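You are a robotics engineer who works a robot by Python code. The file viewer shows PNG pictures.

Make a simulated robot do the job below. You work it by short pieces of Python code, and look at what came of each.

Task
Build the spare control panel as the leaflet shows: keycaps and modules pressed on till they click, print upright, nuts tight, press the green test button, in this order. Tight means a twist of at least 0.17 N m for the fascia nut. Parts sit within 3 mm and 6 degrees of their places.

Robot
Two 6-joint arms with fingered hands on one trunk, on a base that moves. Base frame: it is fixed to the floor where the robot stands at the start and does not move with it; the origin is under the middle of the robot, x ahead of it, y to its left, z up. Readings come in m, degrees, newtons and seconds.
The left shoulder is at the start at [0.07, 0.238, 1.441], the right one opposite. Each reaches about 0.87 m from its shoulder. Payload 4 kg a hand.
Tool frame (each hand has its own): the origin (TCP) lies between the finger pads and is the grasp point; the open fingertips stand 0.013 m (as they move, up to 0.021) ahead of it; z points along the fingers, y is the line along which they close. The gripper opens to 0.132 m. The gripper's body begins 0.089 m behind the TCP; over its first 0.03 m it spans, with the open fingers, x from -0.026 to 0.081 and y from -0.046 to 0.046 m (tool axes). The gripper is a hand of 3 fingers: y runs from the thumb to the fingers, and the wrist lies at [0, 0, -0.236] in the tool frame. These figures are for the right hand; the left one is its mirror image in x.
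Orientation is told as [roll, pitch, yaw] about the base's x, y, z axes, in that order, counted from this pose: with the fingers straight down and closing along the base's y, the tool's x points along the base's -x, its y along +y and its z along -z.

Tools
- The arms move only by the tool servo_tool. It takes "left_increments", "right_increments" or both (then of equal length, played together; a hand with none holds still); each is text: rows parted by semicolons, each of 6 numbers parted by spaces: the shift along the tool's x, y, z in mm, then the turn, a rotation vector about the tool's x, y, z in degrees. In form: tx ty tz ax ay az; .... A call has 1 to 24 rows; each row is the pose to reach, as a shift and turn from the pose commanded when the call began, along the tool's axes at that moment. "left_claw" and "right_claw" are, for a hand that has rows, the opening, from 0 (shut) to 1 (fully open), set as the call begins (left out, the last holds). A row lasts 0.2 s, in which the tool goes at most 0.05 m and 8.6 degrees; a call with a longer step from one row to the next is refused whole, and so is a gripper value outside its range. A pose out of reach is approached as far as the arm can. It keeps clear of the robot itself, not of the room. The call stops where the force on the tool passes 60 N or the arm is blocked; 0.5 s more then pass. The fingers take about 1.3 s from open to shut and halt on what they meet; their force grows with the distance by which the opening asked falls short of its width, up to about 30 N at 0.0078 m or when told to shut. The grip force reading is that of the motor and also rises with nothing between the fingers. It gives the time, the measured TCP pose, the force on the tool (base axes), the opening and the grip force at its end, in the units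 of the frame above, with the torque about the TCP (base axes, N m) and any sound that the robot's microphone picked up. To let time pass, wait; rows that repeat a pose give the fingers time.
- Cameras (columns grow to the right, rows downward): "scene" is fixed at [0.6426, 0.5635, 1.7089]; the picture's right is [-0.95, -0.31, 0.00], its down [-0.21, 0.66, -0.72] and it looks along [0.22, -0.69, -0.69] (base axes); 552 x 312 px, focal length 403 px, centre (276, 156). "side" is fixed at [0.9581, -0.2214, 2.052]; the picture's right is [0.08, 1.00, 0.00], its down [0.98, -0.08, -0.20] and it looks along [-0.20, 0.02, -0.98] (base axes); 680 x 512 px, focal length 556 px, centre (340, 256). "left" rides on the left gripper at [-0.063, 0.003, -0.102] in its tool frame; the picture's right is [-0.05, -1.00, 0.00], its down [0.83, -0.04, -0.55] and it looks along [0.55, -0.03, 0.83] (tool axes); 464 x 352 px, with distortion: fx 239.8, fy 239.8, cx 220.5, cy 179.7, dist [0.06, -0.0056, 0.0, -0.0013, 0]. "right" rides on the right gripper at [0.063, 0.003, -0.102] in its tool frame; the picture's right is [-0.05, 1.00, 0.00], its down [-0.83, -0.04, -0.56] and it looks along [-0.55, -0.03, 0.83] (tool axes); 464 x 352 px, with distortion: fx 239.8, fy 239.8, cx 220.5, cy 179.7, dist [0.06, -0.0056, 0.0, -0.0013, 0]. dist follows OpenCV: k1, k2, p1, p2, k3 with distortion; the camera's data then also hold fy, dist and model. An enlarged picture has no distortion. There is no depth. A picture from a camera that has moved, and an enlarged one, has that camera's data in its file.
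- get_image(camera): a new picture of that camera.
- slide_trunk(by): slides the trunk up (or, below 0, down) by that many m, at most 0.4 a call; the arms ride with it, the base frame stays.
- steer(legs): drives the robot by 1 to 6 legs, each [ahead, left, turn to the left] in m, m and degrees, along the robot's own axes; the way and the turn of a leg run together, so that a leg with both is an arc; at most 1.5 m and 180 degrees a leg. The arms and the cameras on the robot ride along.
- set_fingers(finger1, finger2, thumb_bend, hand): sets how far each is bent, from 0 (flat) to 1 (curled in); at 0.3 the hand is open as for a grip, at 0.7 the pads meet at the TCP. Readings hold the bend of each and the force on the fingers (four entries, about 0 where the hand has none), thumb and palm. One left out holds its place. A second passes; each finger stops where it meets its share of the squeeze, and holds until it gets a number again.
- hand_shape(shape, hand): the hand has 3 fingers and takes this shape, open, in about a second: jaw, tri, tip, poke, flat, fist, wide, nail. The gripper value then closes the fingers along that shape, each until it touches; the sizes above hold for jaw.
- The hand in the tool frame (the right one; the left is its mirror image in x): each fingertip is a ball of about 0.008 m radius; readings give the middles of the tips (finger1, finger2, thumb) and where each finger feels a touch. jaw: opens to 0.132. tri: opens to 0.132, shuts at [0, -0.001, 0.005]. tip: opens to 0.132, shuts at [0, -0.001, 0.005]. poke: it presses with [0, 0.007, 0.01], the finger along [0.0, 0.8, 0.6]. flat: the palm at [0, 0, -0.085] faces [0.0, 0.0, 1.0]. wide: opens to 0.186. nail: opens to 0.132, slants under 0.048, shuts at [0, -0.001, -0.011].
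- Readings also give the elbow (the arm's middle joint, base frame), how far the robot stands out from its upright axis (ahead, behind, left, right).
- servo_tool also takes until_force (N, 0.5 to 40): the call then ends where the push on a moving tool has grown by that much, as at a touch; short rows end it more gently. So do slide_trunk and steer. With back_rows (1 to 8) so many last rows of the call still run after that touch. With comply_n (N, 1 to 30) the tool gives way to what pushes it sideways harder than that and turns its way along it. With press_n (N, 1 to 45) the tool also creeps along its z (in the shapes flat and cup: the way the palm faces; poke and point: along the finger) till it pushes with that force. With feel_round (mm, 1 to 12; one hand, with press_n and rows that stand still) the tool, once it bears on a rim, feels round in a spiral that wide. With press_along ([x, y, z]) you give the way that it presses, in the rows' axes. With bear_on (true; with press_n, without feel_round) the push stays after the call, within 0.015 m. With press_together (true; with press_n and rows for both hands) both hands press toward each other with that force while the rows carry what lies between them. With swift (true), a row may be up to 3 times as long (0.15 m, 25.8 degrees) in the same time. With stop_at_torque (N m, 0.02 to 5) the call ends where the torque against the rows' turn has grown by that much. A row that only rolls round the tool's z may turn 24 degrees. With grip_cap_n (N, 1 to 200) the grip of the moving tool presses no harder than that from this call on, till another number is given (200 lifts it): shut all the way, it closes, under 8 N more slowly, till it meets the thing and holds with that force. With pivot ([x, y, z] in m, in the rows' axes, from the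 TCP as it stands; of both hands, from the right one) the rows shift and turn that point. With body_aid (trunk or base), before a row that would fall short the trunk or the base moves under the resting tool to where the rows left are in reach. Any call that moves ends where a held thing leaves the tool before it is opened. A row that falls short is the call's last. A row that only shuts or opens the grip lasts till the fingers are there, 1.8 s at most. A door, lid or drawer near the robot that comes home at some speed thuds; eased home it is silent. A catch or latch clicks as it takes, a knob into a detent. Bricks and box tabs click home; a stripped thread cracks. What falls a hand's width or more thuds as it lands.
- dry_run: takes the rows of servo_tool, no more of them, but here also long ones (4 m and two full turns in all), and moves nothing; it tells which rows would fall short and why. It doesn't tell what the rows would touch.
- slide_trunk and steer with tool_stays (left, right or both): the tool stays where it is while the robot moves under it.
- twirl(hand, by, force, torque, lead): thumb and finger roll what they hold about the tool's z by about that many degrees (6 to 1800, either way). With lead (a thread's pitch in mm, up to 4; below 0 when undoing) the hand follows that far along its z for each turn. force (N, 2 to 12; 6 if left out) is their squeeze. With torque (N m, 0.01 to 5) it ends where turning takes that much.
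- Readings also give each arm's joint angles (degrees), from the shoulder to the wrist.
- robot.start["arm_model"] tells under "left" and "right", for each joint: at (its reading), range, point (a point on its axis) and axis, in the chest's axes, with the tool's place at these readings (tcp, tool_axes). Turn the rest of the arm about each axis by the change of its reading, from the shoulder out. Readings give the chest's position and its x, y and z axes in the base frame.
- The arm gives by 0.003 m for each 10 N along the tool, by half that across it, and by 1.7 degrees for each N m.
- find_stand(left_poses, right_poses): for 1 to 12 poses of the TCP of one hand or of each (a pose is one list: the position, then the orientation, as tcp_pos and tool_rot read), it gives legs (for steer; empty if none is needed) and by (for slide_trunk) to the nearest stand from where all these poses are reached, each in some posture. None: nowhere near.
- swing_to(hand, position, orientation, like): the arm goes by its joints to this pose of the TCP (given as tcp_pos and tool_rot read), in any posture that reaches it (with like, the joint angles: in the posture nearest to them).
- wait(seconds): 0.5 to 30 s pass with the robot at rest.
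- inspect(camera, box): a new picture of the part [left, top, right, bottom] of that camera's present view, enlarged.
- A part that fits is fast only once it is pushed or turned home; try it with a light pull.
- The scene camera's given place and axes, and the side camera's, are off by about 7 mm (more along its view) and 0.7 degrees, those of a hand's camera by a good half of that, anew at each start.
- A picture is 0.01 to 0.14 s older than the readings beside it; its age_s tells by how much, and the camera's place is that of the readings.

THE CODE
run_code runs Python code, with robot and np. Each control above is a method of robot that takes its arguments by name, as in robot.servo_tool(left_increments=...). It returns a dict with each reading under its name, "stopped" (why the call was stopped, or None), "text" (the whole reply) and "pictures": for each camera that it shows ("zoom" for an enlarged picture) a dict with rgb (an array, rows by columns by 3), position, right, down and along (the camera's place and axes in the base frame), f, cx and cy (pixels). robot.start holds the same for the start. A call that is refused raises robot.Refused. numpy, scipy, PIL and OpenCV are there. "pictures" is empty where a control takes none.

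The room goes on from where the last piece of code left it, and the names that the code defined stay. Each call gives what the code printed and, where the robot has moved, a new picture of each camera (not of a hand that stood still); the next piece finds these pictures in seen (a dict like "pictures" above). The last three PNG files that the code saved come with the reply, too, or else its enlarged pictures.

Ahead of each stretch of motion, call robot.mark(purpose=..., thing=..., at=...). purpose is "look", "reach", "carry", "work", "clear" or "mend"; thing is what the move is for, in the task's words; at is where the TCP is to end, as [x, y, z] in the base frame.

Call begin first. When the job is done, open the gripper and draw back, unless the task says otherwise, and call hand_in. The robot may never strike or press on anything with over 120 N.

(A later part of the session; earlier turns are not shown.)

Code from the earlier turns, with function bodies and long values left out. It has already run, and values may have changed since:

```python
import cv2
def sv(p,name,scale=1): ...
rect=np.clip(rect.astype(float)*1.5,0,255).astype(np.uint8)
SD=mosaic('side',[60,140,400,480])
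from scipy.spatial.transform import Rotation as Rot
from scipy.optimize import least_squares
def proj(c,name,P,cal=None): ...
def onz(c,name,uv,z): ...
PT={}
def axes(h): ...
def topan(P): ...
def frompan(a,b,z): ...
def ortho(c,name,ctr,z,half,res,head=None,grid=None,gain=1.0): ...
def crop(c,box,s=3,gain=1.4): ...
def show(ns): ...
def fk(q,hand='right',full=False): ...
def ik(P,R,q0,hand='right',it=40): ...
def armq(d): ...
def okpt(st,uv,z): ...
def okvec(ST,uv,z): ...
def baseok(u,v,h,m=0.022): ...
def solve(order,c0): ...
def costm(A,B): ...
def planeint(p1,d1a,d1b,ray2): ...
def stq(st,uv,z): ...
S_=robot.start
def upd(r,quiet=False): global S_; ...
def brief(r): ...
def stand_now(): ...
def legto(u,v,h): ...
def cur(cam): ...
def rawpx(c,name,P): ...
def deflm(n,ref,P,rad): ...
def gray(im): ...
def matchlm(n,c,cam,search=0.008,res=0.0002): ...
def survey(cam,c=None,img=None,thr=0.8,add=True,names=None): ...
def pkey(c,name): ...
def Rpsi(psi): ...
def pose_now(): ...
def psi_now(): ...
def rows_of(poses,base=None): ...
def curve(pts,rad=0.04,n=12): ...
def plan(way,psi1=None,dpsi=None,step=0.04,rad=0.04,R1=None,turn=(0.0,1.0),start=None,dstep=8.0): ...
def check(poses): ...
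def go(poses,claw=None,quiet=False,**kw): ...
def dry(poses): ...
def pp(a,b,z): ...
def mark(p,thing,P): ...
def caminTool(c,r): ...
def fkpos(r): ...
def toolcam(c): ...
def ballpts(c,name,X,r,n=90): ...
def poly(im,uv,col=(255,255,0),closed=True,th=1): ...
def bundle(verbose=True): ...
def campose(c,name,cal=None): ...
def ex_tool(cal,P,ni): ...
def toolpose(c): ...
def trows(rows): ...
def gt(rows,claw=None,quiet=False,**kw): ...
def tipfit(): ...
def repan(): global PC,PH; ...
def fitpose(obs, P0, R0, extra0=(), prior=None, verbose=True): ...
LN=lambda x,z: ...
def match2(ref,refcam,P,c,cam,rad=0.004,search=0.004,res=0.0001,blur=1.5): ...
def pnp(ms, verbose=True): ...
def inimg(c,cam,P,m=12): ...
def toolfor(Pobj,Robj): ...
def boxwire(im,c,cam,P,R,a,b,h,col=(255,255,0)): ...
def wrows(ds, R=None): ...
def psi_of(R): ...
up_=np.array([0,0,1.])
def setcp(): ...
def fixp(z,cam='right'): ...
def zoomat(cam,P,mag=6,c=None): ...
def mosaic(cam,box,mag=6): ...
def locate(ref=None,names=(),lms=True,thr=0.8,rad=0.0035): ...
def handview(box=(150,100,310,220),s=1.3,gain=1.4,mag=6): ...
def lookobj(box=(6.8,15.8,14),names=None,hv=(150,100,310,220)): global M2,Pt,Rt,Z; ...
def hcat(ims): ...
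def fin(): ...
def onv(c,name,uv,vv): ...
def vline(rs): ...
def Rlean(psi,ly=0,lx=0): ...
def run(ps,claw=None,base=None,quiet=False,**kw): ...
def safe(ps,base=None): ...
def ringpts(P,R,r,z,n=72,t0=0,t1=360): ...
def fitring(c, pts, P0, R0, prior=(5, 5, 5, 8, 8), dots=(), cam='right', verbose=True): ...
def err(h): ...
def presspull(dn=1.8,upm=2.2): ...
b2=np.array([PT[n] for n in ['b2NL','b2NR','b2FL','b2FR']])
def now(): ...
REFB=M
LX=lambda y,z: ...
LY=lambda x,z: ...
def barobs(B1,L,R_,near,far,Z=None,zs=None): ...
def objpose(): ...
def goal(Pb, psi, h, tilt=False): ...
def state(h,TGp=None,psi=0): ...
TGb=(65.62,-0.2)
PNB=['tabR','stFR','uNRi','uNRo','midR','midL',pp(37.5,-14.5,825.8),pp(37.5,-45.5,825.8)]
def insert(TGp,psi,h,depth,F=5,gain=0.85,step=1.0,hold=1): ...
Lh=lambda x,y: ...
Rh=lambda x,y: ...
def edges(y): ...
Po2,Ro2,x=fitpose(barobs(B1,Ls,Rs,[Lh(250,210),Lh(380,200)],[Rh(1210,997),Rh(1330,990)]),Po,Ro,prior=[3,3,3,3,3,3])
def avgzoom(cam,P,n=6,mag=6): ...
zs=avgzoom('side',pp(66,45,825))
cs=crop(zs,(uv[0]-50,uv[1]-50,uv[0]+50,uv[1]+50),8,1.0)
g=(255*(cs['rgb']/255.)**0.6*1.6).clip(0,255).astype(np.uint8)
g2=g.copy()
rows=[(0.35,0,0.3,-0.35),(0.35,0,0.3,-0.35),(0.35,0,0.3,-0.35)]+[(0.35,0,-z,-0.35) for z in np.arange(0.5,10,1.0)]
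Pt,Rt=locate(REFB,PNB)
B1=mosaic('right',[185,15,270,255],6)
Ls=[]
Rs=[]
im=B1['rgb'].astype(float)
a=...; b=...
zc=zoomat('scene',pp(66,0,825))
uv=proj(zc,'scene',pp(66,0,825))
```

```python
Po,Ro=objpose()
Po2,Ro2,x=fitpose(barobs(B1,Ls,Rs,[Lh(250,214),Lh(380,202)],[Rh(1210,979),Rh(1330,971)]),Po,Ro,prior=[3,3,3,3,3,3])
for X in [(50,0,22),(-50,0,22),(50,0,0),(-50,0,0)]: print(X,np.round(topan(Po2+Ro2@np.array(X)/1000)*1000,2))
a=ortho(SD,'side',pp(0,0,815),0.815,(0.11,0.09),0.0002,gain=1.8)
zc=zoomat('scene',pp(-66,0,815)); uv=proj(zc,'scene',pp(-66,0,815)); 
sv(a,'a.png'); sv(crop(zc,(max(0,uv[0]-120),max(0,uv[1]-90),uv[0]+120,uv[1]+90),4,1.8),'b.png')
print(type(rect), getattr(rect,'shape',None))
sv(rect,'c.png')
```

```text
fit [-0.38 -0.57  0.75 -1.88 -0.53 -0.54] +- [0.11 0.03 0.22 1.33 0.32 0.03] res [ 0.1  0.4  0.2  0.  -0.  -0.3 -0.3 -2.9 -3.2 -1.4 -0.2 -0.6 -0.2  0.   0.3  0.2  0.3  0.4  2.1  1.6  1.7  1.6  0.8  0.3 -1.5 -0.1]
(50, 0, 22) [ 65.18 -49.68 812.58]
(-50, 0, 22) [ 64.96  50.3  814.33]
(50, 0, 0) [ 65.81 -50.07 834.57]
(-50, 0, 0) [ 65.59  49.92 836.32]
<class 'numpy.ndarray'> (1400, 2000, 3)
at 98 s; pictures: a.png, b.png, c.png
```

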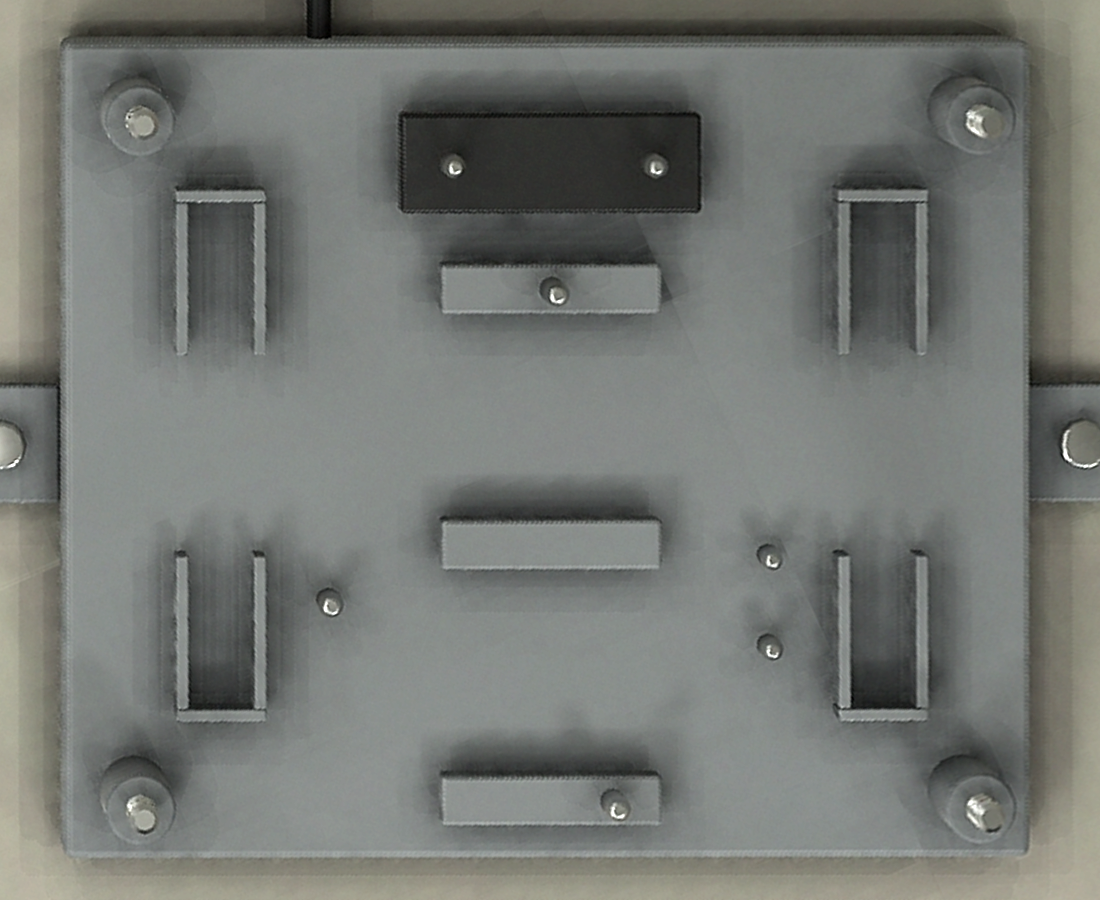

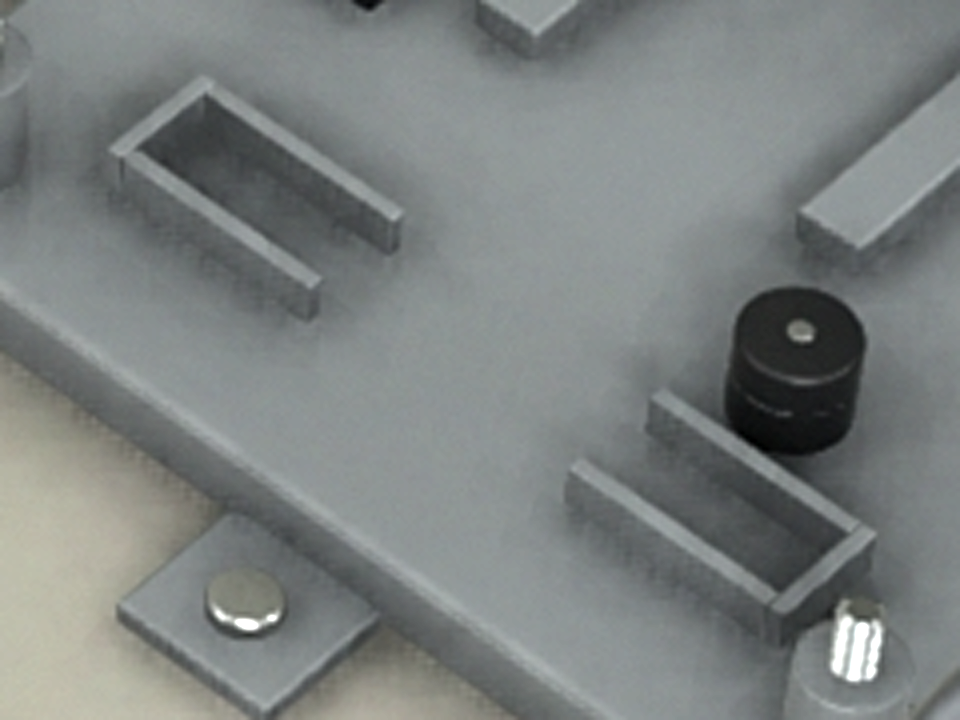

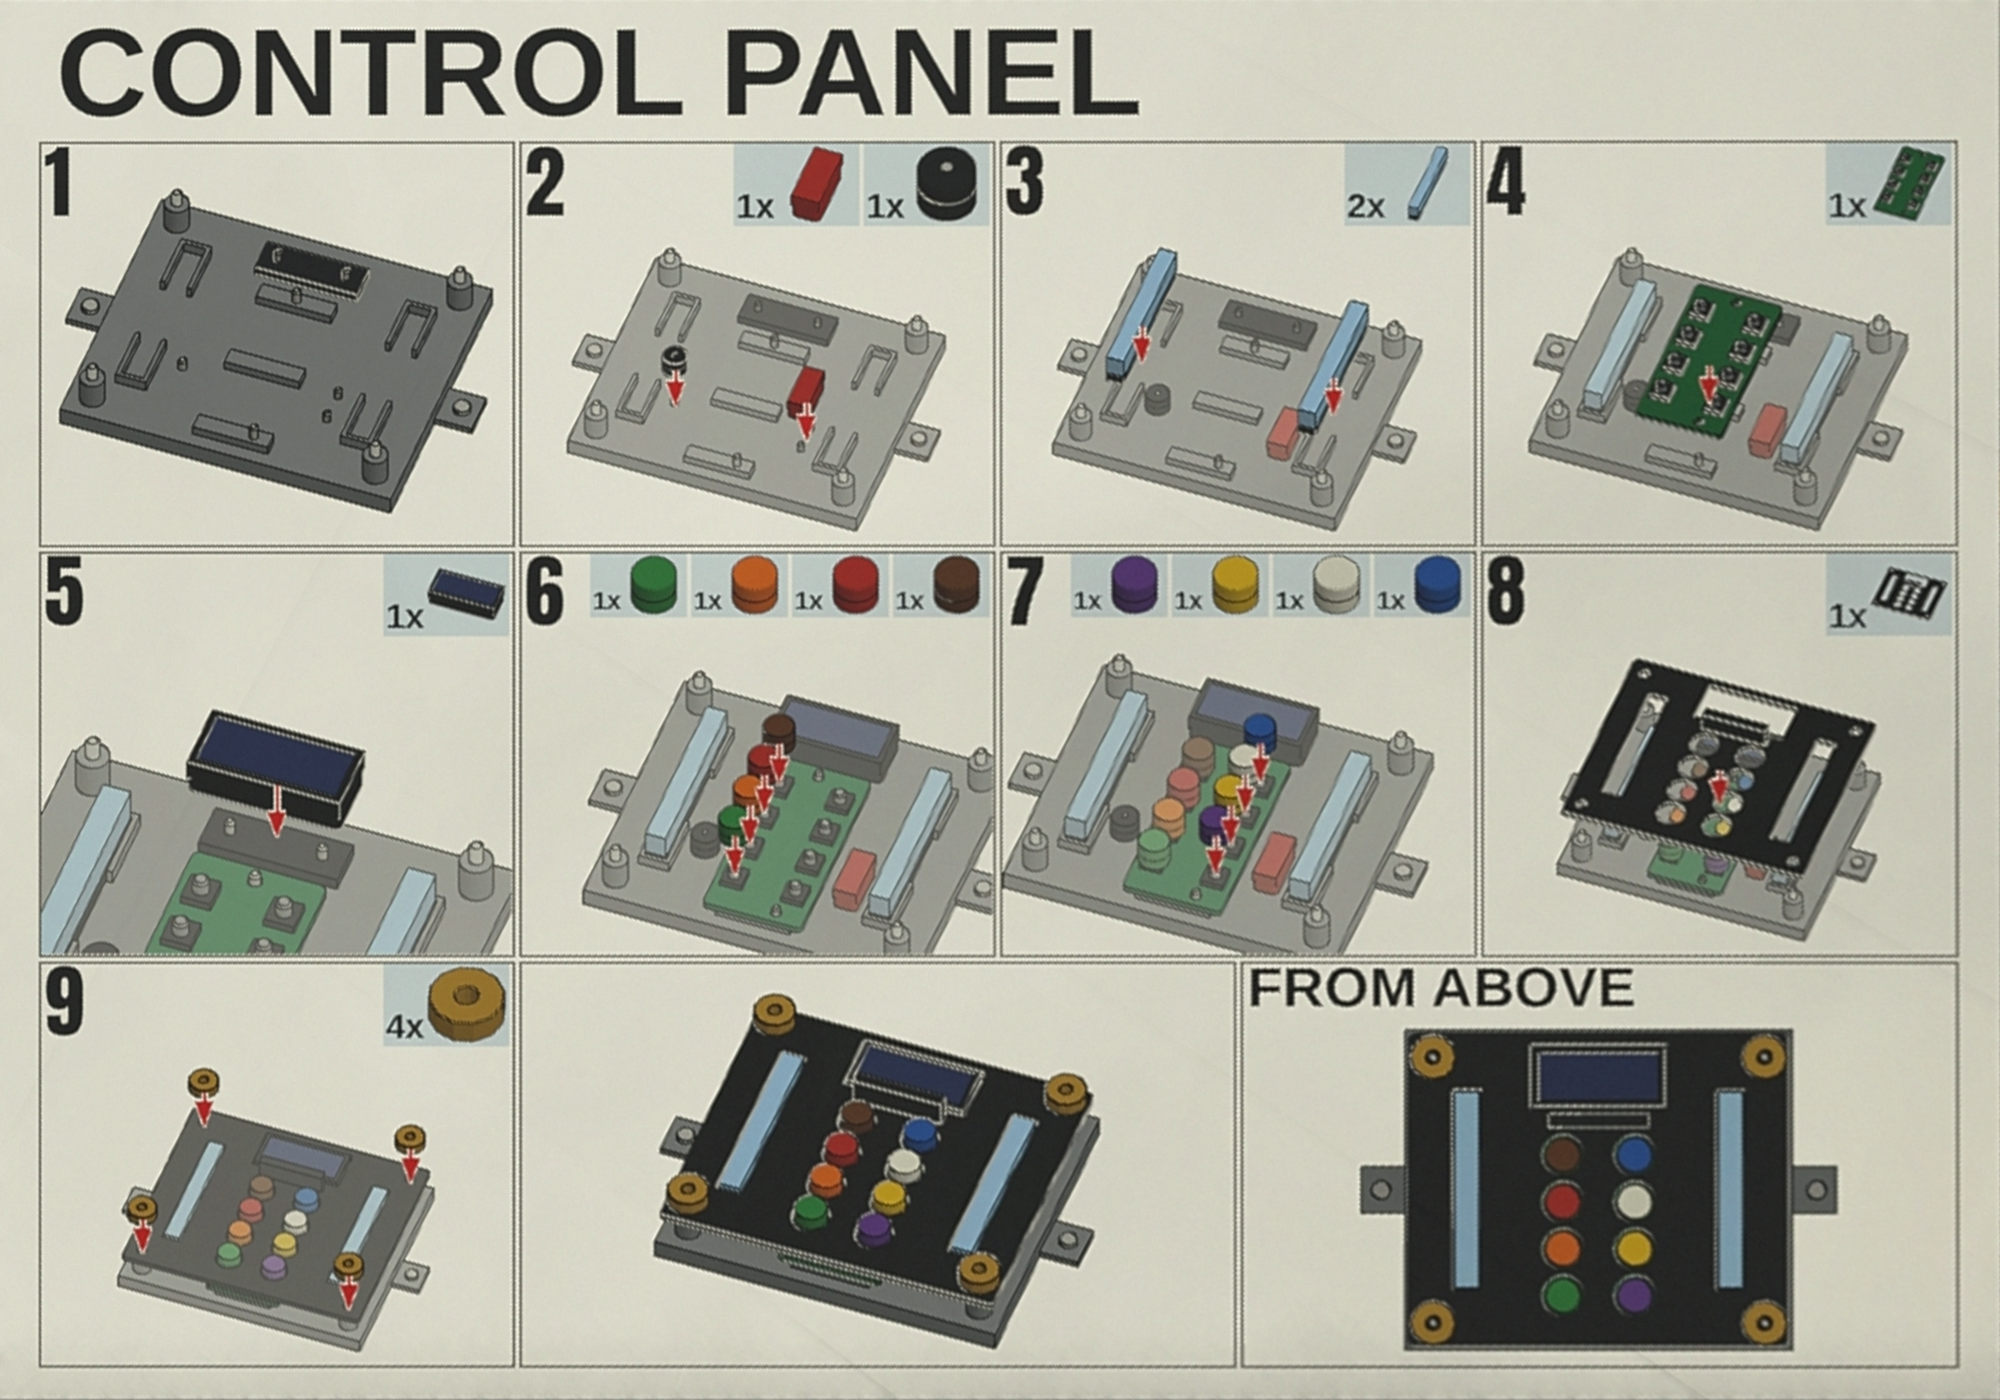

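```python
print(b2 if not hasattr(b2,'shape') else np.round(b2,4))
B2c=pp(146.2,336.9,823.8)
mark('clear','light-blue bar',Pt+up_*0.03)
r=gt(wrows([(0,0,-1.2),(0,0,-1.2)]),claw=0.2)
P0,R0=now()
Hv=B2c+up_*0.028
ps=plan([P0+up_*0.045,pp(130,290,885),Hv],psi1=22.0,start=(P0,R0),turn=(0.15,0.85),rad=0.03); ps+=[ps[-1]]
if safe(ps,base=(P0,R0)):
    mark('reach','second light-blue bar',Hv)
    r=run(ps,base=(P0,R0))
    Pt,Rt=locate()
    B0=mosaic('right',[170,20,290,270],4)
    im=B0['rgb'].copy(); boxwire(im,B0,'right',B2c,Rpsi(22.95),50,6,22); sv(im,'a.png',1.2)
zc=zoomat('scene',pp(66,0,825)); uv=proj(zc,'scene',pp(66,0,825)); sv(crop(zc,(uv[0]-110,uv[1]-80,uv[0]+110,uv[1]+80),5,1.6),'c.png'); fin()
```

```text
[[ 0.8823 -0.5587  0.8237]
 [ 0.8815 -0.5697  0.824 ]
 [ 0.9815 -0.5667  0.8242]
 [ 0.9805 -0.5786  0.8231]]
t 99.0 stop None | pan [ 68.6   4.9 835.6] rpy [0.1, 0.0] psi -2.2 F [0.0, 0.4, -0.2] T [-0.02, -0.02, -0.01] w 0.0245 gf 0.0 q [-36.8, 25.3, 0.0, 112.1, 21.0, -73.4, -30.7] H 1.4405
   extra {"right joints allow a turn about the tool's z of": [200.0, -140.0]}
rows 12 ik err 0.0001 qmin [-38.  27.   0.  42.  22. -76. -98.] qmax [ 14.  52.   0. 118.  54. -69. -24.] qend [ 14.  44.   0.  42.  46. -69. -98.]
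t 102.5 stop None | pan [146.7 341.2 854.6] rpy [-0.1, 0.2] psi 22.1 F [0.4, 0.6, 0.1] T [0.02, -0.04, 0.01] w 0.0245 gf 0.0 q [12.2, 44.3, 0.0, 44.4, 46.6, -69.4, -96.7] H 1.4394
   extra {"right joints allow a turn about the tool's z of": [270.0, -70.0]}
no landmarks
tool [145.45 338.73 853.21] psi 22.09 reading [146.7 341.2 854.6]
at 103 s; pictures: scene, right, side, a.png, c.png, z.png
```

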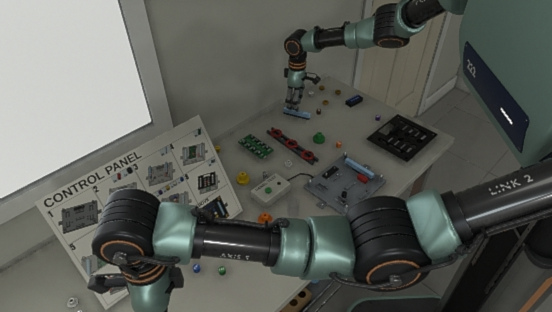

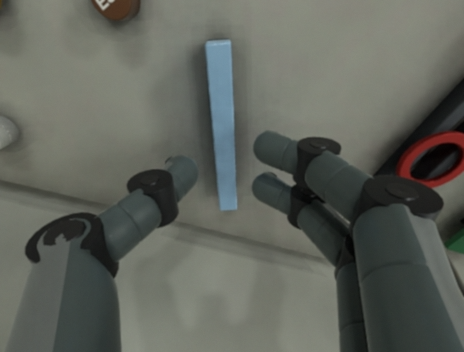

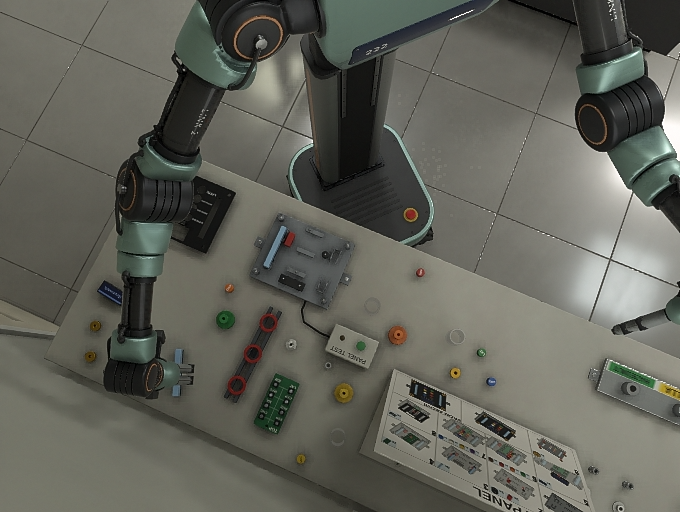

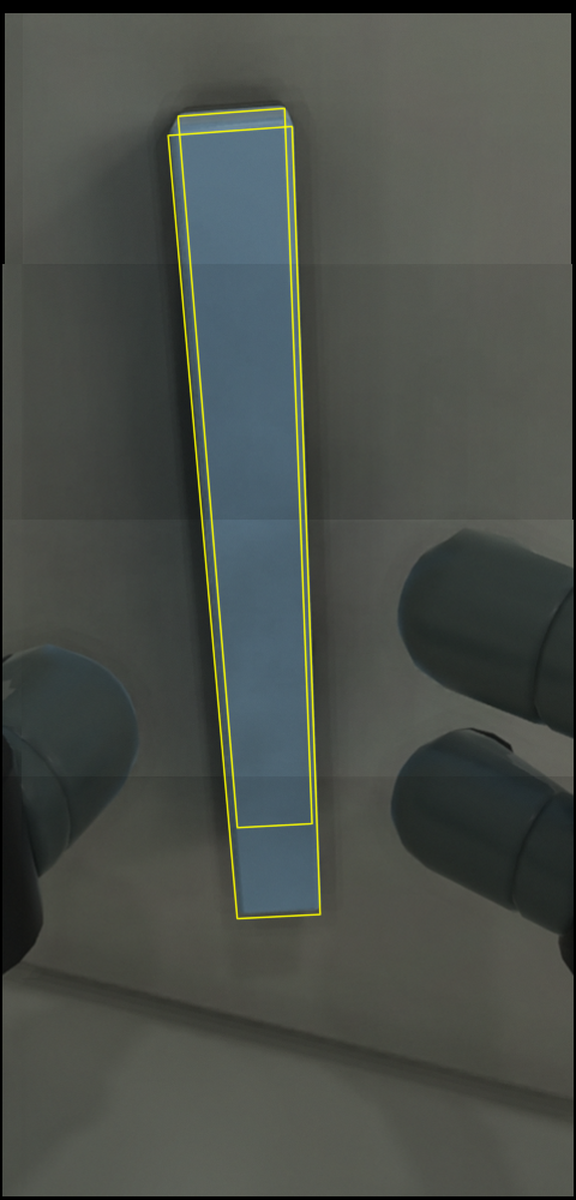

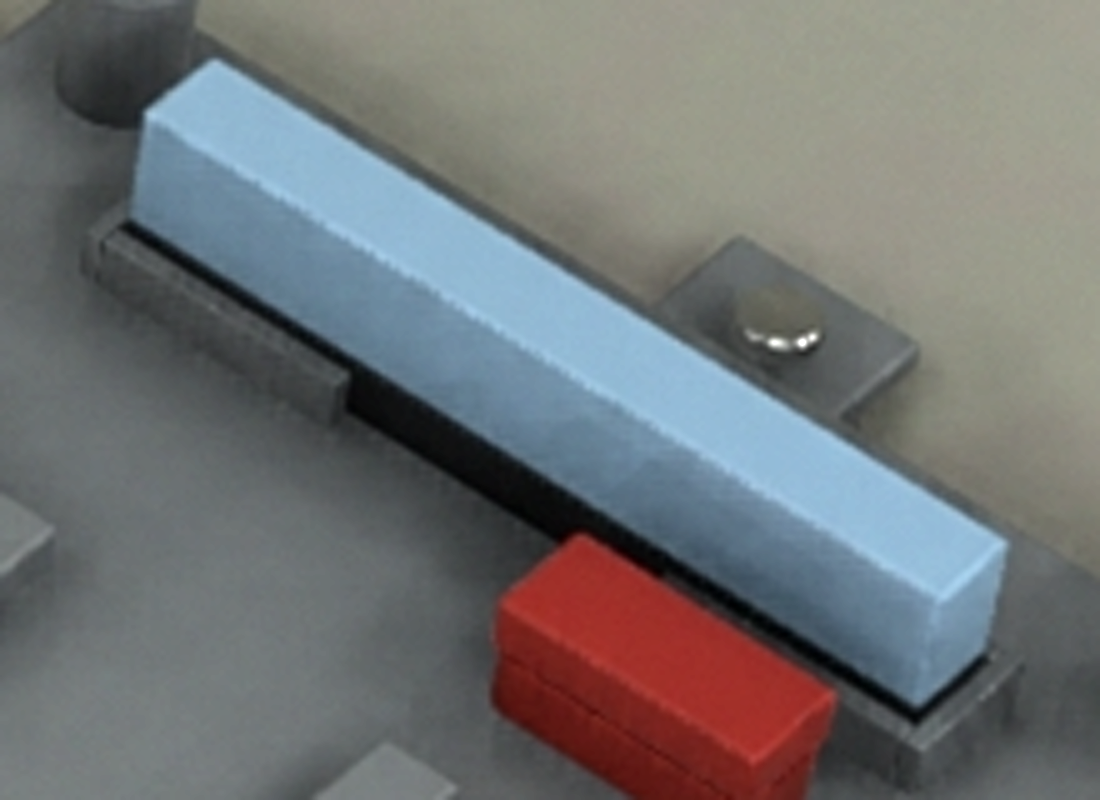

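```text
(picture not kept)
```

```python
Rg=Rpsi(21.3); Pg=B2c-Rg@np.array([0,0.001,-0.0015])
ps=plan([Pg+up_*0.004],R1=Rg,start=(Pt,Rt),step=0.012)+[(Pg+up_*0.001,Rg),(Pg,Rg),(Pg,Rg)]
mark('reach','second light-blue bar',Pg)
r=run(ps,until_force=6)
Pt,Rt=locate()
B0=mosaic('right',[170,10,290,270],4)
im=B0['rgb'].copy(); boxwire(im,B0,'right',B2c,Rpsi(22.95),50,6,22); sv(im,'a.png',1.2); fin()
print(Rt.T@(B2c-Pt)*1000)
```

```text
t 104.5 stop None | pan [150.2 337.8 822.9] rpy [0.1, -0.1] psi 21.6 F [0.5, 0.5, -0.1] T [0.0, 0.03, -0.04] w 0.0245 gf 0.1 q [18.9, 41.0, 0.0, 30.9, 44.1, -63.3, -103.2] H 1.4394
   extra {"right joints allow a turn about the tool's z of": [270.0, -70.0]}
no landmarks
tool [148.17 338.56 822.28] psi 21.68 reading [150.2 337.8 822.9]
[ 0.8147  2.4454 -1.5137]
at 105 s; pictures: scene, right, side, a.png, z.png
```

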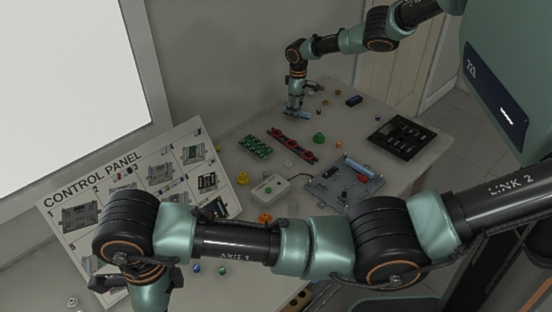

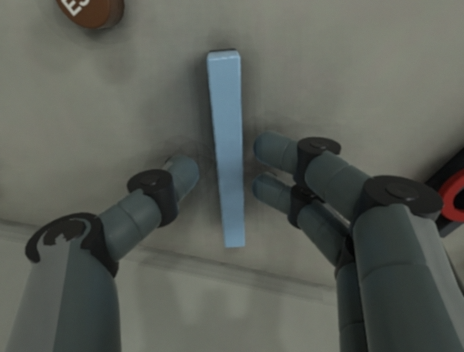

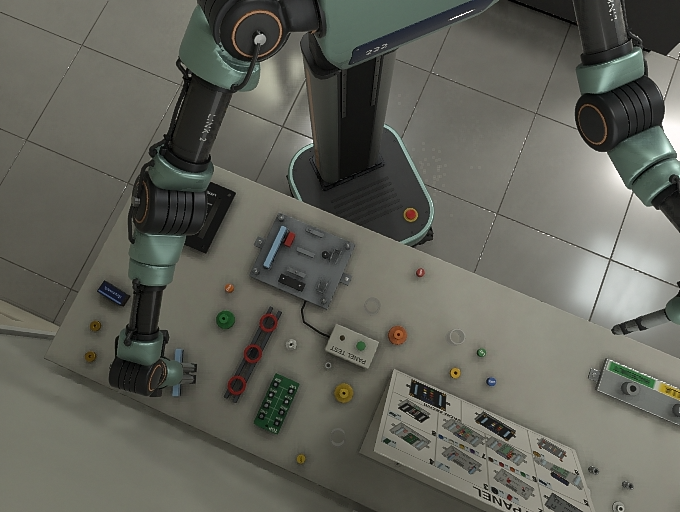

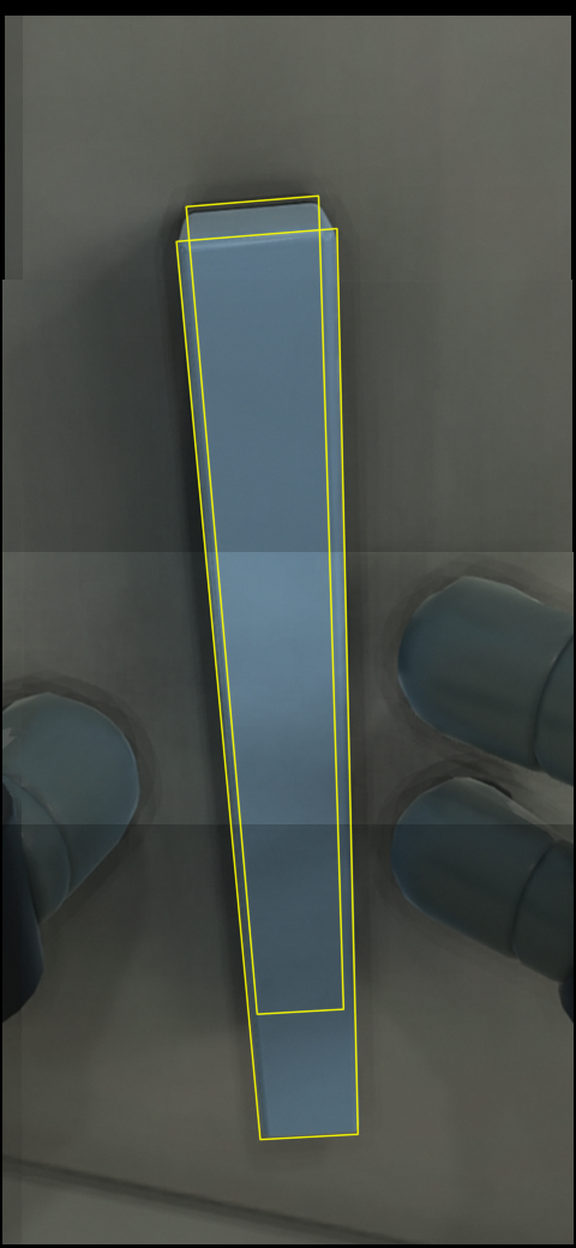

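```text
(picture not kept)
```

```python
from scipy.ndimage import map_coordinates
def sd_box(q,d):  # d: half length, half width, height, bevel ; frame at top centre, z down
    a=np.abs(q-np.array([0,0,d[2]/2]))-(np.array([d[0],d[1],d[2]/2])-d[3])
    return np.linalg.norm(np.maximum(a,0),axis=-1)+np.minimum(a.max(-1),0)-d[3]
def sd_cyl(q,d):  # radius, height, bevel
    a=np.stack([np.linalg.norm(q[...,:2],axis=-1)-(d[0]-d[2]),np.abs(q[...,2]-d[1]/2)-(d[1]/2-d[2])],-1)
    return np.linalg.norm(np.maximum(a,0),axis=-1)+np.minimum(a.max(-1),0)-d[2]
def rays(c,cam,uv):
    p,R=campose(c,cam); d=np.c_[(uv[:,0]-c['cx'])/c['f'],(uv[:,1]-c['cy'])/c['f'],np.ones(len(uv))]@R.T; return np.tile(p,(len(uv),1)),d/np.linalg.norm(d,axis=1)[:,None]
def raymin(p,d,P,R,sd,dim,span=90):
    p=(p-P)@R*1000; d=d@R; t0=-(p*d).sum(1); lo=t0-span; hi=t0+span
    for _ in range(34):
        a=lo+(hi-lo)*.382; b=lo+(hi-lo)*.618; m=sd(p+a[:,None]*d,dim)<sd(p+b[:,None]*d,dim); hi=np.where(m,b,hi); lo=np.where(m,lo,a)
    q=p+((lo+hi)/2)[:,None]*d; return sd(q,dim),q
def outline(c,score,frac=0.5,step=6,w=5,seed=None,lev=None):
    s=cv2.GaussianBlur(score(c['rgb'].astype(np.float32)).astype(np.float32),(0,0),1.0)
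    thr=lev if lev is not None else cv2.threshold(np.clip(s+100,0,255).astype(np.uint8),0,255,cv2.THRESH_OTSU)[0]-100
    m=(s>thr).astype(np.uint8); n,lab,st,_=cv2.connectedComponentsWithStats(m)
    k=lab[int(seed[1]),int(seed[0])] if seed is not None else 1+np.argmax(st[1:,4])
    cn=max(cv2.findContours((lab==k).astype(np.uint8),cv2.RETR_EXTERNAL,cv2.CHAIN_APPROX_NONE)[0],key=len)[:,0].astype(float)
    H_,W_=s.shape; out=[]
    for i in range(0,len(cn),step):
        t=cn[(i+4)%len(cn)]-cn[i-4]; 
        if np.linalg.norm(t)<3 or not(w+4<cn[i,0]<W_-w-5 and w+4<cn[i,1]<H_-w-5): continue
        nn=np.array([-t[1],t[0]])/np.linalg.norm(t); x=np.arange(-w,w+.01,.25); pr=map_coordinates(s,[cn[i,1]+x*nn[1],cn[i,0]+x*nn[0]],order=1)
        g=np.abs(np.gradient(pr)); g=np.maximum(g-.4*g.max(),0)
        if g.sum()>0: out.append(cn[i]+nn*(g@x/g.sum())+.5)
    return np.array(out)
def silfit(obs,P0,R0,sd,dim,prior=(3,3,3,3,3,3),dprior=None,sig=0.06,cut=None,verbose=True):
    # obs: list of (camera, name, uv array)
    pr=[rays(*o) for o in obs]; p=np.vstack([a[0] for a in pr]); d=np.vstack([a[1] for a in pr]); dim=np.array(dim,float)
    dpr=np.array(dprior if dprior is not None else [1e-3]*len(dim),float); PR=np.r_[prior,dpr]
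    mk=lambda x:(P0+R0@x[:3]/1000,R0@Rot.from_rotvec(x[3:6],degrees=True).as_matrix(),dim+x[6:])
    keep=np.ones(len(p),bool)
    if cut is not None: keep=cut(raymin(p,d,P0,R0,sd,dim)[1])
    def f(y):
        P,R,dm=mk(y*PR); return np.r_[raymin(p[keep],d[keep],P,R,sd,dm)[0]/sig,y]
    y=np.zeros(len(PR))
    for fs in (6,1.5):
        s=least_squares(f,y,loss='cauchy',f_scale=fs,diff_step=None,jac=lambda y:np.stack([(f(y+e*1e-3)-f(y-e*1e-3))/2e-3 for e in np.eye(len(y))],1)); y=s.x
    x=y*PR; sg=np.sqrt(np.diag(np.linalg.inv(s.jac.T@s.jac)))*PR; e=s.fun[:-len(y)]*sig
    if verbose: print('sil',np.round(x[:6],2),'+-',np.round(sg[:6],2),'dim',np.round(dim+x[6:],2),'n',keep.sum(),'med %.3f out %d'%(np.median(np.abs(e)),(np.abs(e)>.2).sum()))
    global SILDBG; SILDBG=(keep,e)
    return mk(x)
blue=lambda im: im[...,2]-im[...,0]
def barviews(P,R):
    ob=[]
    for x in (42,22,-38):
        z=zoomat('right',P+R@np.array([x,0,2])/1000,mag=6); ob.append((z,'right',outline(z,blue)))
    return ob
ob0=barviews(B2c,Rpsi(22.95))
cutb=lambda q:(q[:,0]>21)|(q[:,0]<-30)
Pb,Rb,dm=silfit(ob0,B2c,Rpsi(22.95),sd_box,[50,6,15,1.0],prior=(3,3,1.0,0.15,0.15,3),dprior=[1e-3,.5,2,.5],cut=cutb)
ims=[]
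for z,_,uv in ob0:
    im=crop(z,(0,0,464,352),1.2,1.8)['rgb']
    for a in uv: cv2.circle(im,(int(a[0]*1.2),int(a[1]*1.2)),1,(255,0,0),-1)
    ims.append(im)
sv(hcat(ims),'a.png'); fin(); print(Rt.T@(Pb-Pt)*1000, ob0[0][0]['rgb'].shape)
```

```text
sil [ 0.24  0.1  -0.59 -0.01  0.17 -0.15] +- [0.1  0.01 0.16 0.11 0.12 0.01] dim [50.    5.96 16.05  1.05] n 249 med 0.010 out 0
[ 1.0577  2.5361 -2.101 ] (354, 464, 3)
at 105 s; pictures: a.png, z.png
```

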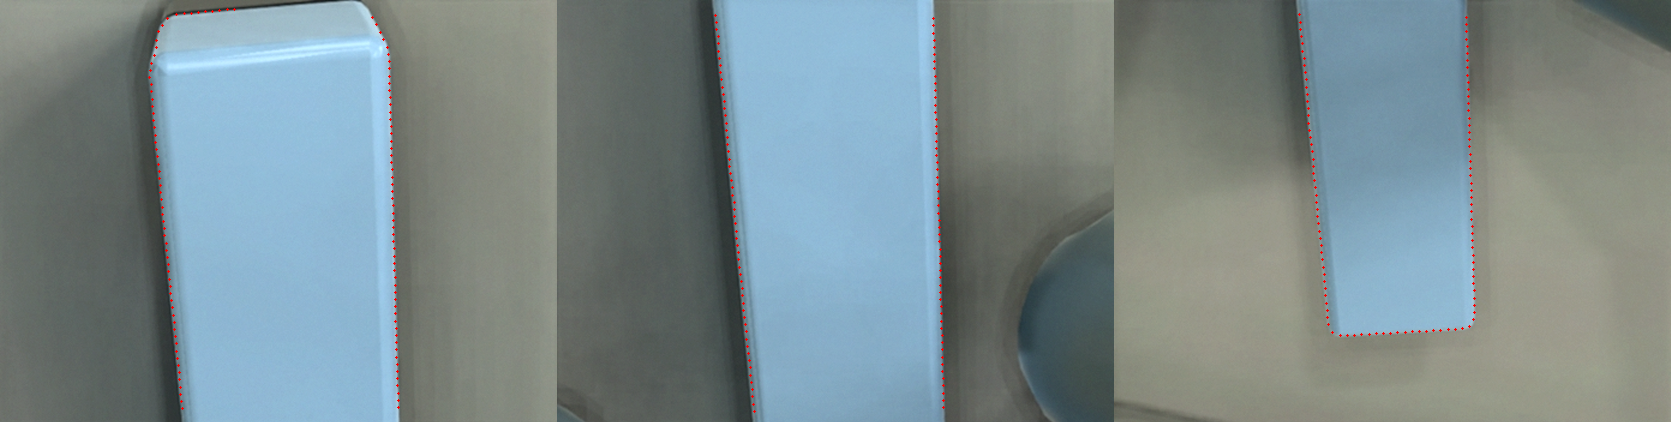

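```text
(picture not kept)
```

```python
BARD=[50,5.96,16.05,1.05]
def barviews(P,R):
    ob=[]
    for x in (46,26,-40):
        z=zoomat('right',P+R@np.array([x,0,2])/1000,mag=6); ob.append((z,'right',outline(z,blue)))
    return ob
r=gt([(0,1.0,0),(0,1.0,0)],claw=0,grip_cap_n=10)
Pt,Rt=locate()
Pb,Rb,_=silfit(barviews(Pb,Rb),Pt+Rt@np.array([0.001,0.001,-0.002]),Rb,sd_box,BARD,cut=cutb)
hp=Rt.T@(Pb-Pt); hR=Rt.T@Rb; print(hp*1000,Rot.from_matrix(hR).as_rotvec(degrees=True),S_['right_finger forces']); fin()
```

```text
t 105.9 stop None | pan [148.1 338.7 823.3] rpy [0.1, -0.1] psi 21.6 F [-0.5, -0.2, 0.3] T [0.0, 0.0, 0.04] w 0.0079 gf 10.0 q [18.4, 41.0, 0.0, 31.9, 44.1, -63.5, -102.5] H 1.4394
   extra {'right_touch': [[0.0107, 0.0069, 0.0048], [-0.0119, 0.007, 0.0046], [0.0002, -0.005, 0.004]], "right joints allow a turn about the tool's z of": [270.0, -70.0]}
no landmarks
tool [146.47 337.75 822.76] psi 21.65 reading [148.1 338.7 823.3]
sil [ 0.28  0.7  -0.71  2.55 -0.66  0.15] +- [0.01 0.01 0.05 0.2  0.06 0.01] dim [50.    5.96 16.05  1.05] n 268 med 0.008 out 5
[ 1.2908  1.6896 -2.7075] [ 2.557  -0.3676 -1.3117] [4.5, 4.4, 0.0, 0.1, 9.1, 0.0]
at 106 s; pictures: scene, right, side, z.png
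```

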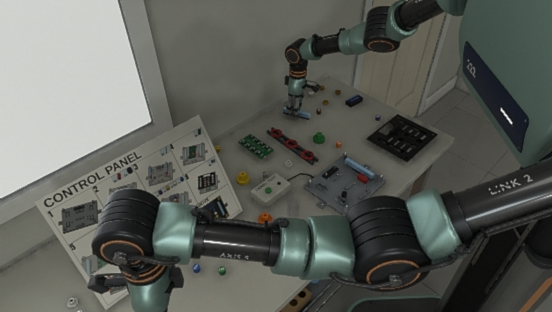

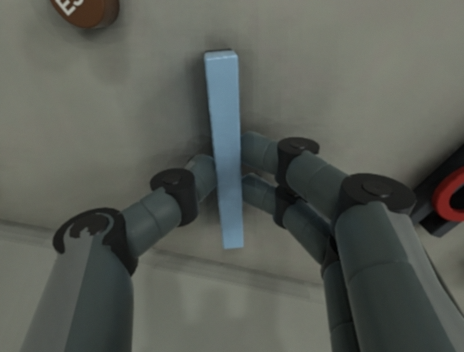

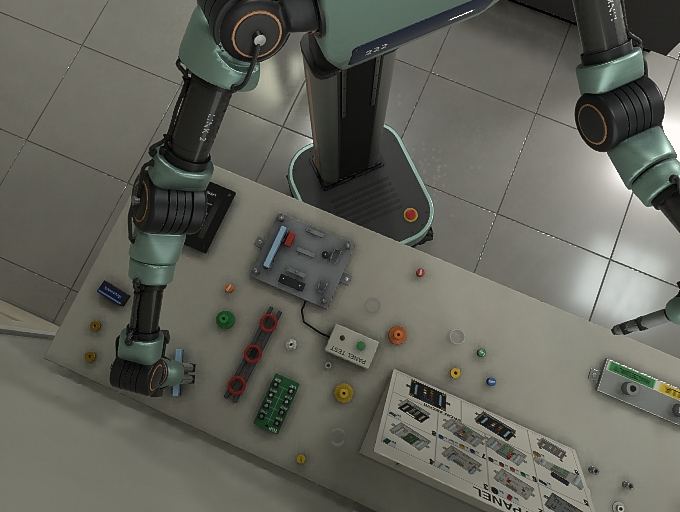

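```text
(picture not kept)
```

```python
TGl=(-66.35,-0.3)
Pg,Rg=goal(pp(TGl[0],TGl[1],827),0,23,tilt=True)
ps=plan([Pt+up_*0.06,pp(-60,20,886),Pg+up_*0.022,Pg+up_*0.004],R1=Rg,dpsi=psi_of(Rg)-psi_of(Rt),start=(Pt,Rt),turn=(0.15,0.85),rad=0.025)+[(Pg,Rg),(Pg,Rg)]
print([tuple(np.round(topan(p[0])*1000)) for p in ps])
if safe(ps):
    mark('carry','second light-blue bar',Pg)
    r=run(ps)
    Pt,Rt=locate()
    Po,Ro=objpose()
    Pb,Rb,_=silfit(barviews(Po,Ro),Po,Ro,sd_box,BARD,cut=cutb)
    hp=Rt.T@(Pb-Pt); hR=Rt.T@Rb; print(hp*1000,Rot.from_matrix(hR).as_rotvec(degrees=True)); state(23,TGl,0)
    B1=mosaic('right',[160,10,310,270],6); fin()
```

```text
[(np.float64(146.0), np.float64(338.0), np.float64(842.0)), (np.float64(142.0), np.float64(330.0), np.float64(879.0)), (np.float64(121.0), np.float64(298.0), np.float64(883.0)), (np.float64(99.0), np.float64(265.0), np.float64(884.0)), (np.float64(78.0), np.float64(232.0), np.float64(884.0)), (np.float64(57.0), np.float64(200.0), np.float64(884.0)), (np.float64(35.0), np.float64(167.0), np.float64(885.0)), (np.float64(14.0), np.float64(134.0), np.float64(885.0)), (np.float64(-7.0), np.float64(101.0), np.float64(885.0)), (np.float64(-29.0), np.float64(68.0), np.float64(886.0)), (np.float64(-50.0), np.float64(35.0), np.float64(886.0)), (np.float64(-64.0), np.float64(4.0), np.float64(870.0)), (np.float64(-65.0), np.float64(1.0), np.float64(851.0)), (np.float64(-65.0), np.float64(1.0), np.float64(847.0)), (np.float64(-65.0), np.float64(1.0), np.float64(847.0))]
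rows 15 ik err 0.0002 qmin [-20.   3.   0.  40.   4. -91. -98.] qmax [ 14.  48.   0. 112.  51. -67. -36.] qend [-20.   3.   0. 107.   4. -85. -40.]
t 110.1 stop None | pan [-63.4   4.1 848.7] rpy [2.7, 0.9] psi -1.4 F [0.1, 0.3, 0.1] T [-0.01, -0.04, 0.01] w 0.008 gf 10.1 q [-20.2, 3.9, 0.0, 107.6, 6.0, -85.8, -40.0] H 1.4401
   extra {'right_touch': [[0.0111, 0.007, 0.0046], [-0.0116, 0.0074, 0.0056], [-0.0005, -0.005, 0.0042]], "right joints allow a turn about the tool's z of": [210.0, -130.0]}
no landmarks
tool [-64.67   2.74 848.34] psi -1.39 reading [-63.4   4.1 848.7]
sil [-0.19 -0.2   0.03 -0.44  0.37 -0.24] +- [0.01 0.01 0.05 0.17 0.06 0.01] dim [50.    5.96 16.05  1.05] n 263 med 0.010 out 1
[ 1.096   1.493  -2.6887] [ 2.1201  0.0134 -1.5458]
bottom [-66.33   1.38 828.12] rot [-0.68  0.83 -0.19] off [0.02 1.68]
at 110 s; pictures: scene, right, side, z.png
```

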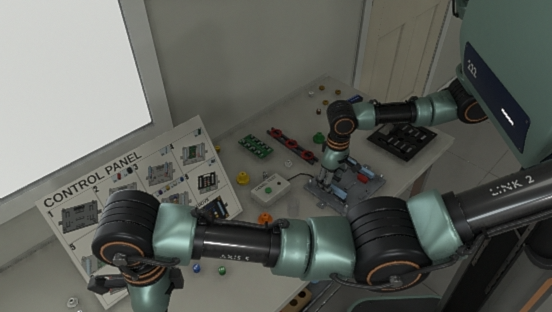

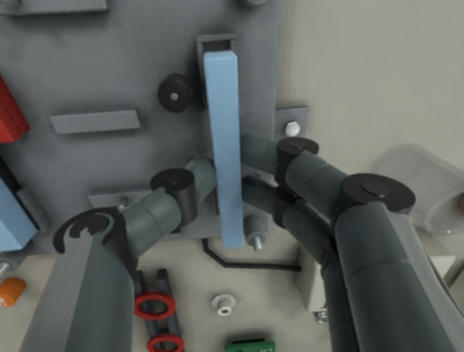

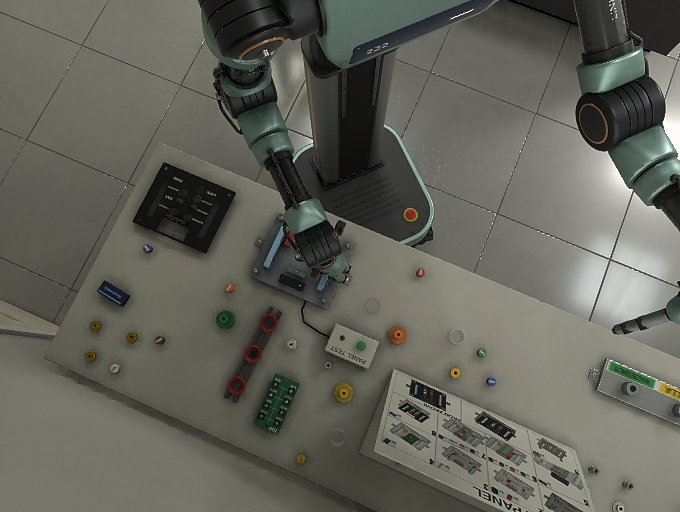

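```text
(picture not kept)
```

```python
zN=zoomat('right',pp(-66.35,-45,820),mag=6); zF=zoomat('right',pp(-66.35,40,820),mag=6)
cN=crop(zN,(0,0,464,352),1.8,1.7); cF=crop(zF,(0,0,464,352),1.8,1.7)
def guidewire(c,u0,v0,dpsi=0,z=819.7,col=(255,255,0)):
    im=c['rgb']; s=np.radians(dpsi); T=lambda a,b: pp(u0+a*np.cos(s)-b*np.sin(s),v0+a*np.sin(s)+b*np.cos(s),z)
    for sg in (1,-1):
        for a,b in [(8.9,50.3),(8.9,52.7),(-8.9,50.3),(-8.9,52.7),(6.5,50.3),(-6.5,50.3),(8.9,20.2),(-8.9,20.2)]:
            uv=proj(c,'right',T(a,sg*b)); cv2.drawMarker(im,(int(uv[0]),int(uv[1])),col,cv2.MARKER_CROSS,7,1)
guidewire(cN,*TGl); guidewire(cF,*TGl)
sv(hcat([cN['rgb'],cF['rgb']]),'a.png'); fin()
```

```text
at 110 s; pictures: a.png, z.png
```

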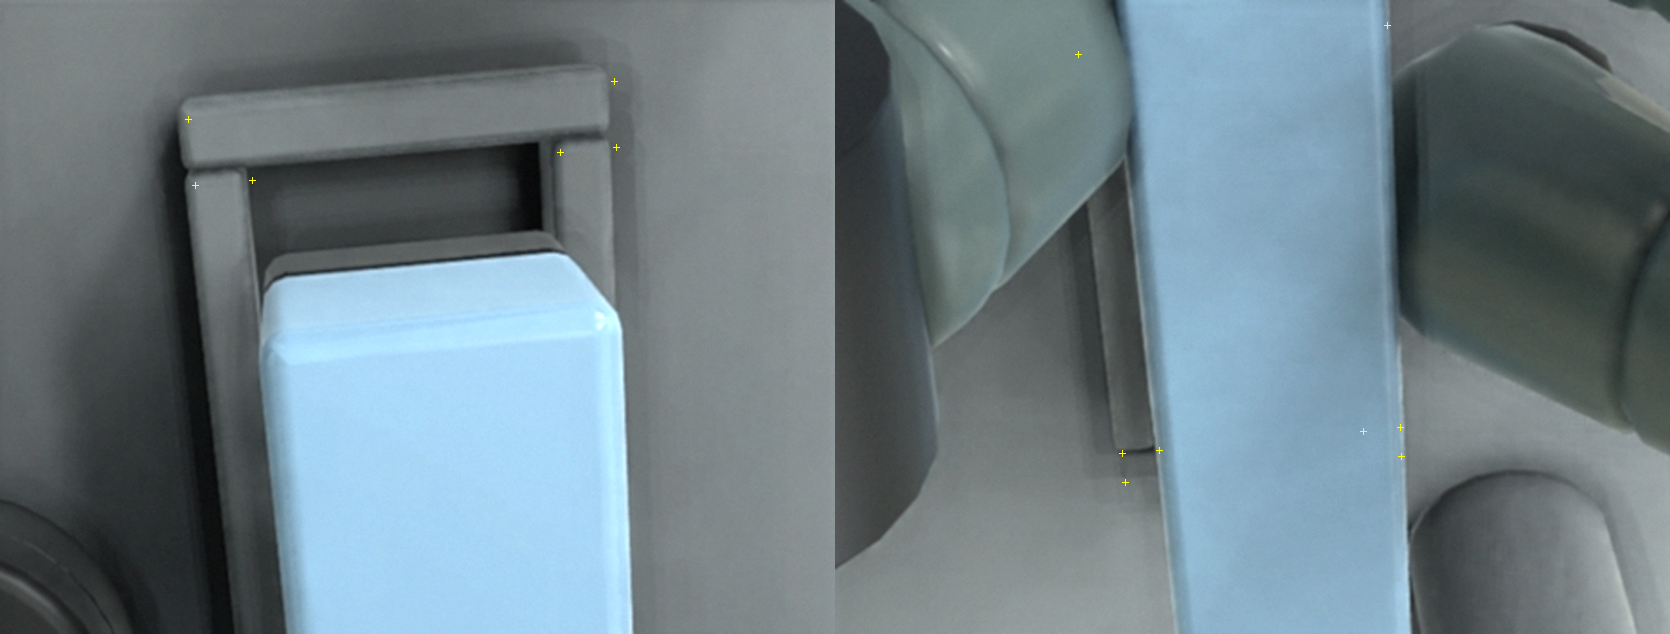

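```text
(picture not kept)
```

```python
gob=[(cN,(186,173),(8.9,-50.45)),(cN,(247,168),(6.5,-50.45)),(cN,(555,139),(-6.5,-50.45)),(cN,(610,134),(-8.9,-50.45)),(cF,(1114-835,452),(8.9,50.45))]
def fg(x):
    r=[]
    for c,uv,(a,b) in gob:
        s=np.radians(x[3]); q=topan(onz(c,'right',uv,x[2]/1000))*1000
        r+=[q[0]-(x[0]+a*np.cos(s)-b*np.sin(s)),q[1]-(x[1]+a*np.sin(s)+b*np.cos(s))]
    return r
s=least_squares(fg,[-66.35,-0.3,819.7,0]); print(np.round(s.x,2),np.round(s.fun,2)); GX=s.x
state(23,GX[:2],GX[3])
print('rot about tool axes x=-v, y=-u, z=down')
```

```text
[-65.98  -0.66 819.75  -0.13] [ 0.1   0.04 -0.07  0.05 -0.06 -0.04  0.02 -0.05  0.01 -0.01]
bottom [-66.33   1.38 828.12] rot [-0.68  0.83 -0.32] off [-0.35  2.04]
rot about tool axes x=-v, y=-u, z=down
at 110 s; pictures: none, as the robot has not moved
```

```python
REFC=mosaic('right',[30,10,330,290],4)
print(np.round(topan(PT['tabL'])*1000,1),np.round(topan(PT['stFL'])*1000,1),np.round(topan(PT['midL'])*1000,1))
PNC=[pp(GX[0]+7.6,GX[1]-51.5,819.7),pp(GX[0]-8.5,GX[1]-53,819.7),pp(-44,-30.2,825),'tabL','midL','midR','stFL']
Pg,Rg=goal(pp(GX[0],GX[1],822.2),GX[3],23,tilt=True)
mark('carry','second light-blue bar',Pg-up_*0.009)
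r=run([(Pt+(Pg-Pt)*0.6,Rg),(Pg,Rg),(Pg,Rg),(Pg,Rg)],until_force=4)
Pt,Rt=locate(REFC,PNC)
Po,Ro=objpose()
Pb,Rb,_=silfit(barviews(Po,Ro),Po,Ro,sd_box,BARD,cut=cutb)
hp=Rt.T@(Pb-Pt); hR=Rt.T@Rb; print(hp*1000,Rot.from_matrix(hR).as_rotvec(degrees=True)); state(23,GX[:2],GX[3])
zN=zoomat('right',pp(-66.35,-45,820),mag=6); zF=zoomat('right',pp(-66.35,40,820),mag=6)
cN=crop(zN,(0,0,464,352),1.8,1.7); cF=crop(zF,(0,0,464,352),1.8,1.7)
guidewire(cN,GX[0],GX[1],GX[3]); guidewire(cF,GX[0],GX[1],GX[3])
sv(hcat([cN['rgb'],cF['rgb']]),'a.png'); fin()
```

```text
[-109.2   -0.3  807.8] [-83.4  67.8 840. ] [-21.6 -22.8 818. ]
t 111.0 stop None | pan [-64.7   0.5 843.4] rpy [2.0, -0.4] psi -1.9 F [-1.3, -0.1, -0.1] T [0.0, 0.01, -0.02] w 0.008 gf 10.3 q [-20.5, 1.8, 0.0, 106.8, 2.6, -84.4, -40.1] H 1.4401
   extra {'left_mean force': [0.15, 0.12, 0.19], 'right_mean force': [-0.25, -0.29, -0.11], 'right_touch': [[0.0114, 0.0068, 0.0055], [-0.0117, 0.0074, 0.0039], [0.0003, -0.0048, 0.0042]], "right joints allow a turn about the tool's z of": [210.0, -130.0]}
pnp [ 0.28 -0.15 -2.2 ] [-0.02  0.02  0.05] p(0.0,0.1) p(-0.0,0.0) p(-0.0,-0.2) tabL(2.7,2.9) midL(-0.1,0.1) midR(0.0,-0.1) stFL(0.1,0.0)
tool [-65.36  -0.37 841.97] psi -1.87 reading [-64.7   0.5 843.4]
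sil [-0.01  0.01 -0.04  0.12  0.03 -0.04] +- [0.01 0.01 0.05 0.15 0.06 0.01] dim [50.    5.96 16.05  1.05] n 265 med 0.010 out 1
[ 1.0836  1.508  -2.7248] [ 2.2368  0.0405 -1.584 ]
bottom [-66.68  -1.24 821.73] rot [ 0.33 -0.49  0.18] off [-0.7  -0.58]
at 111 s; pictures: scene, right, side, a.png, z.png
```

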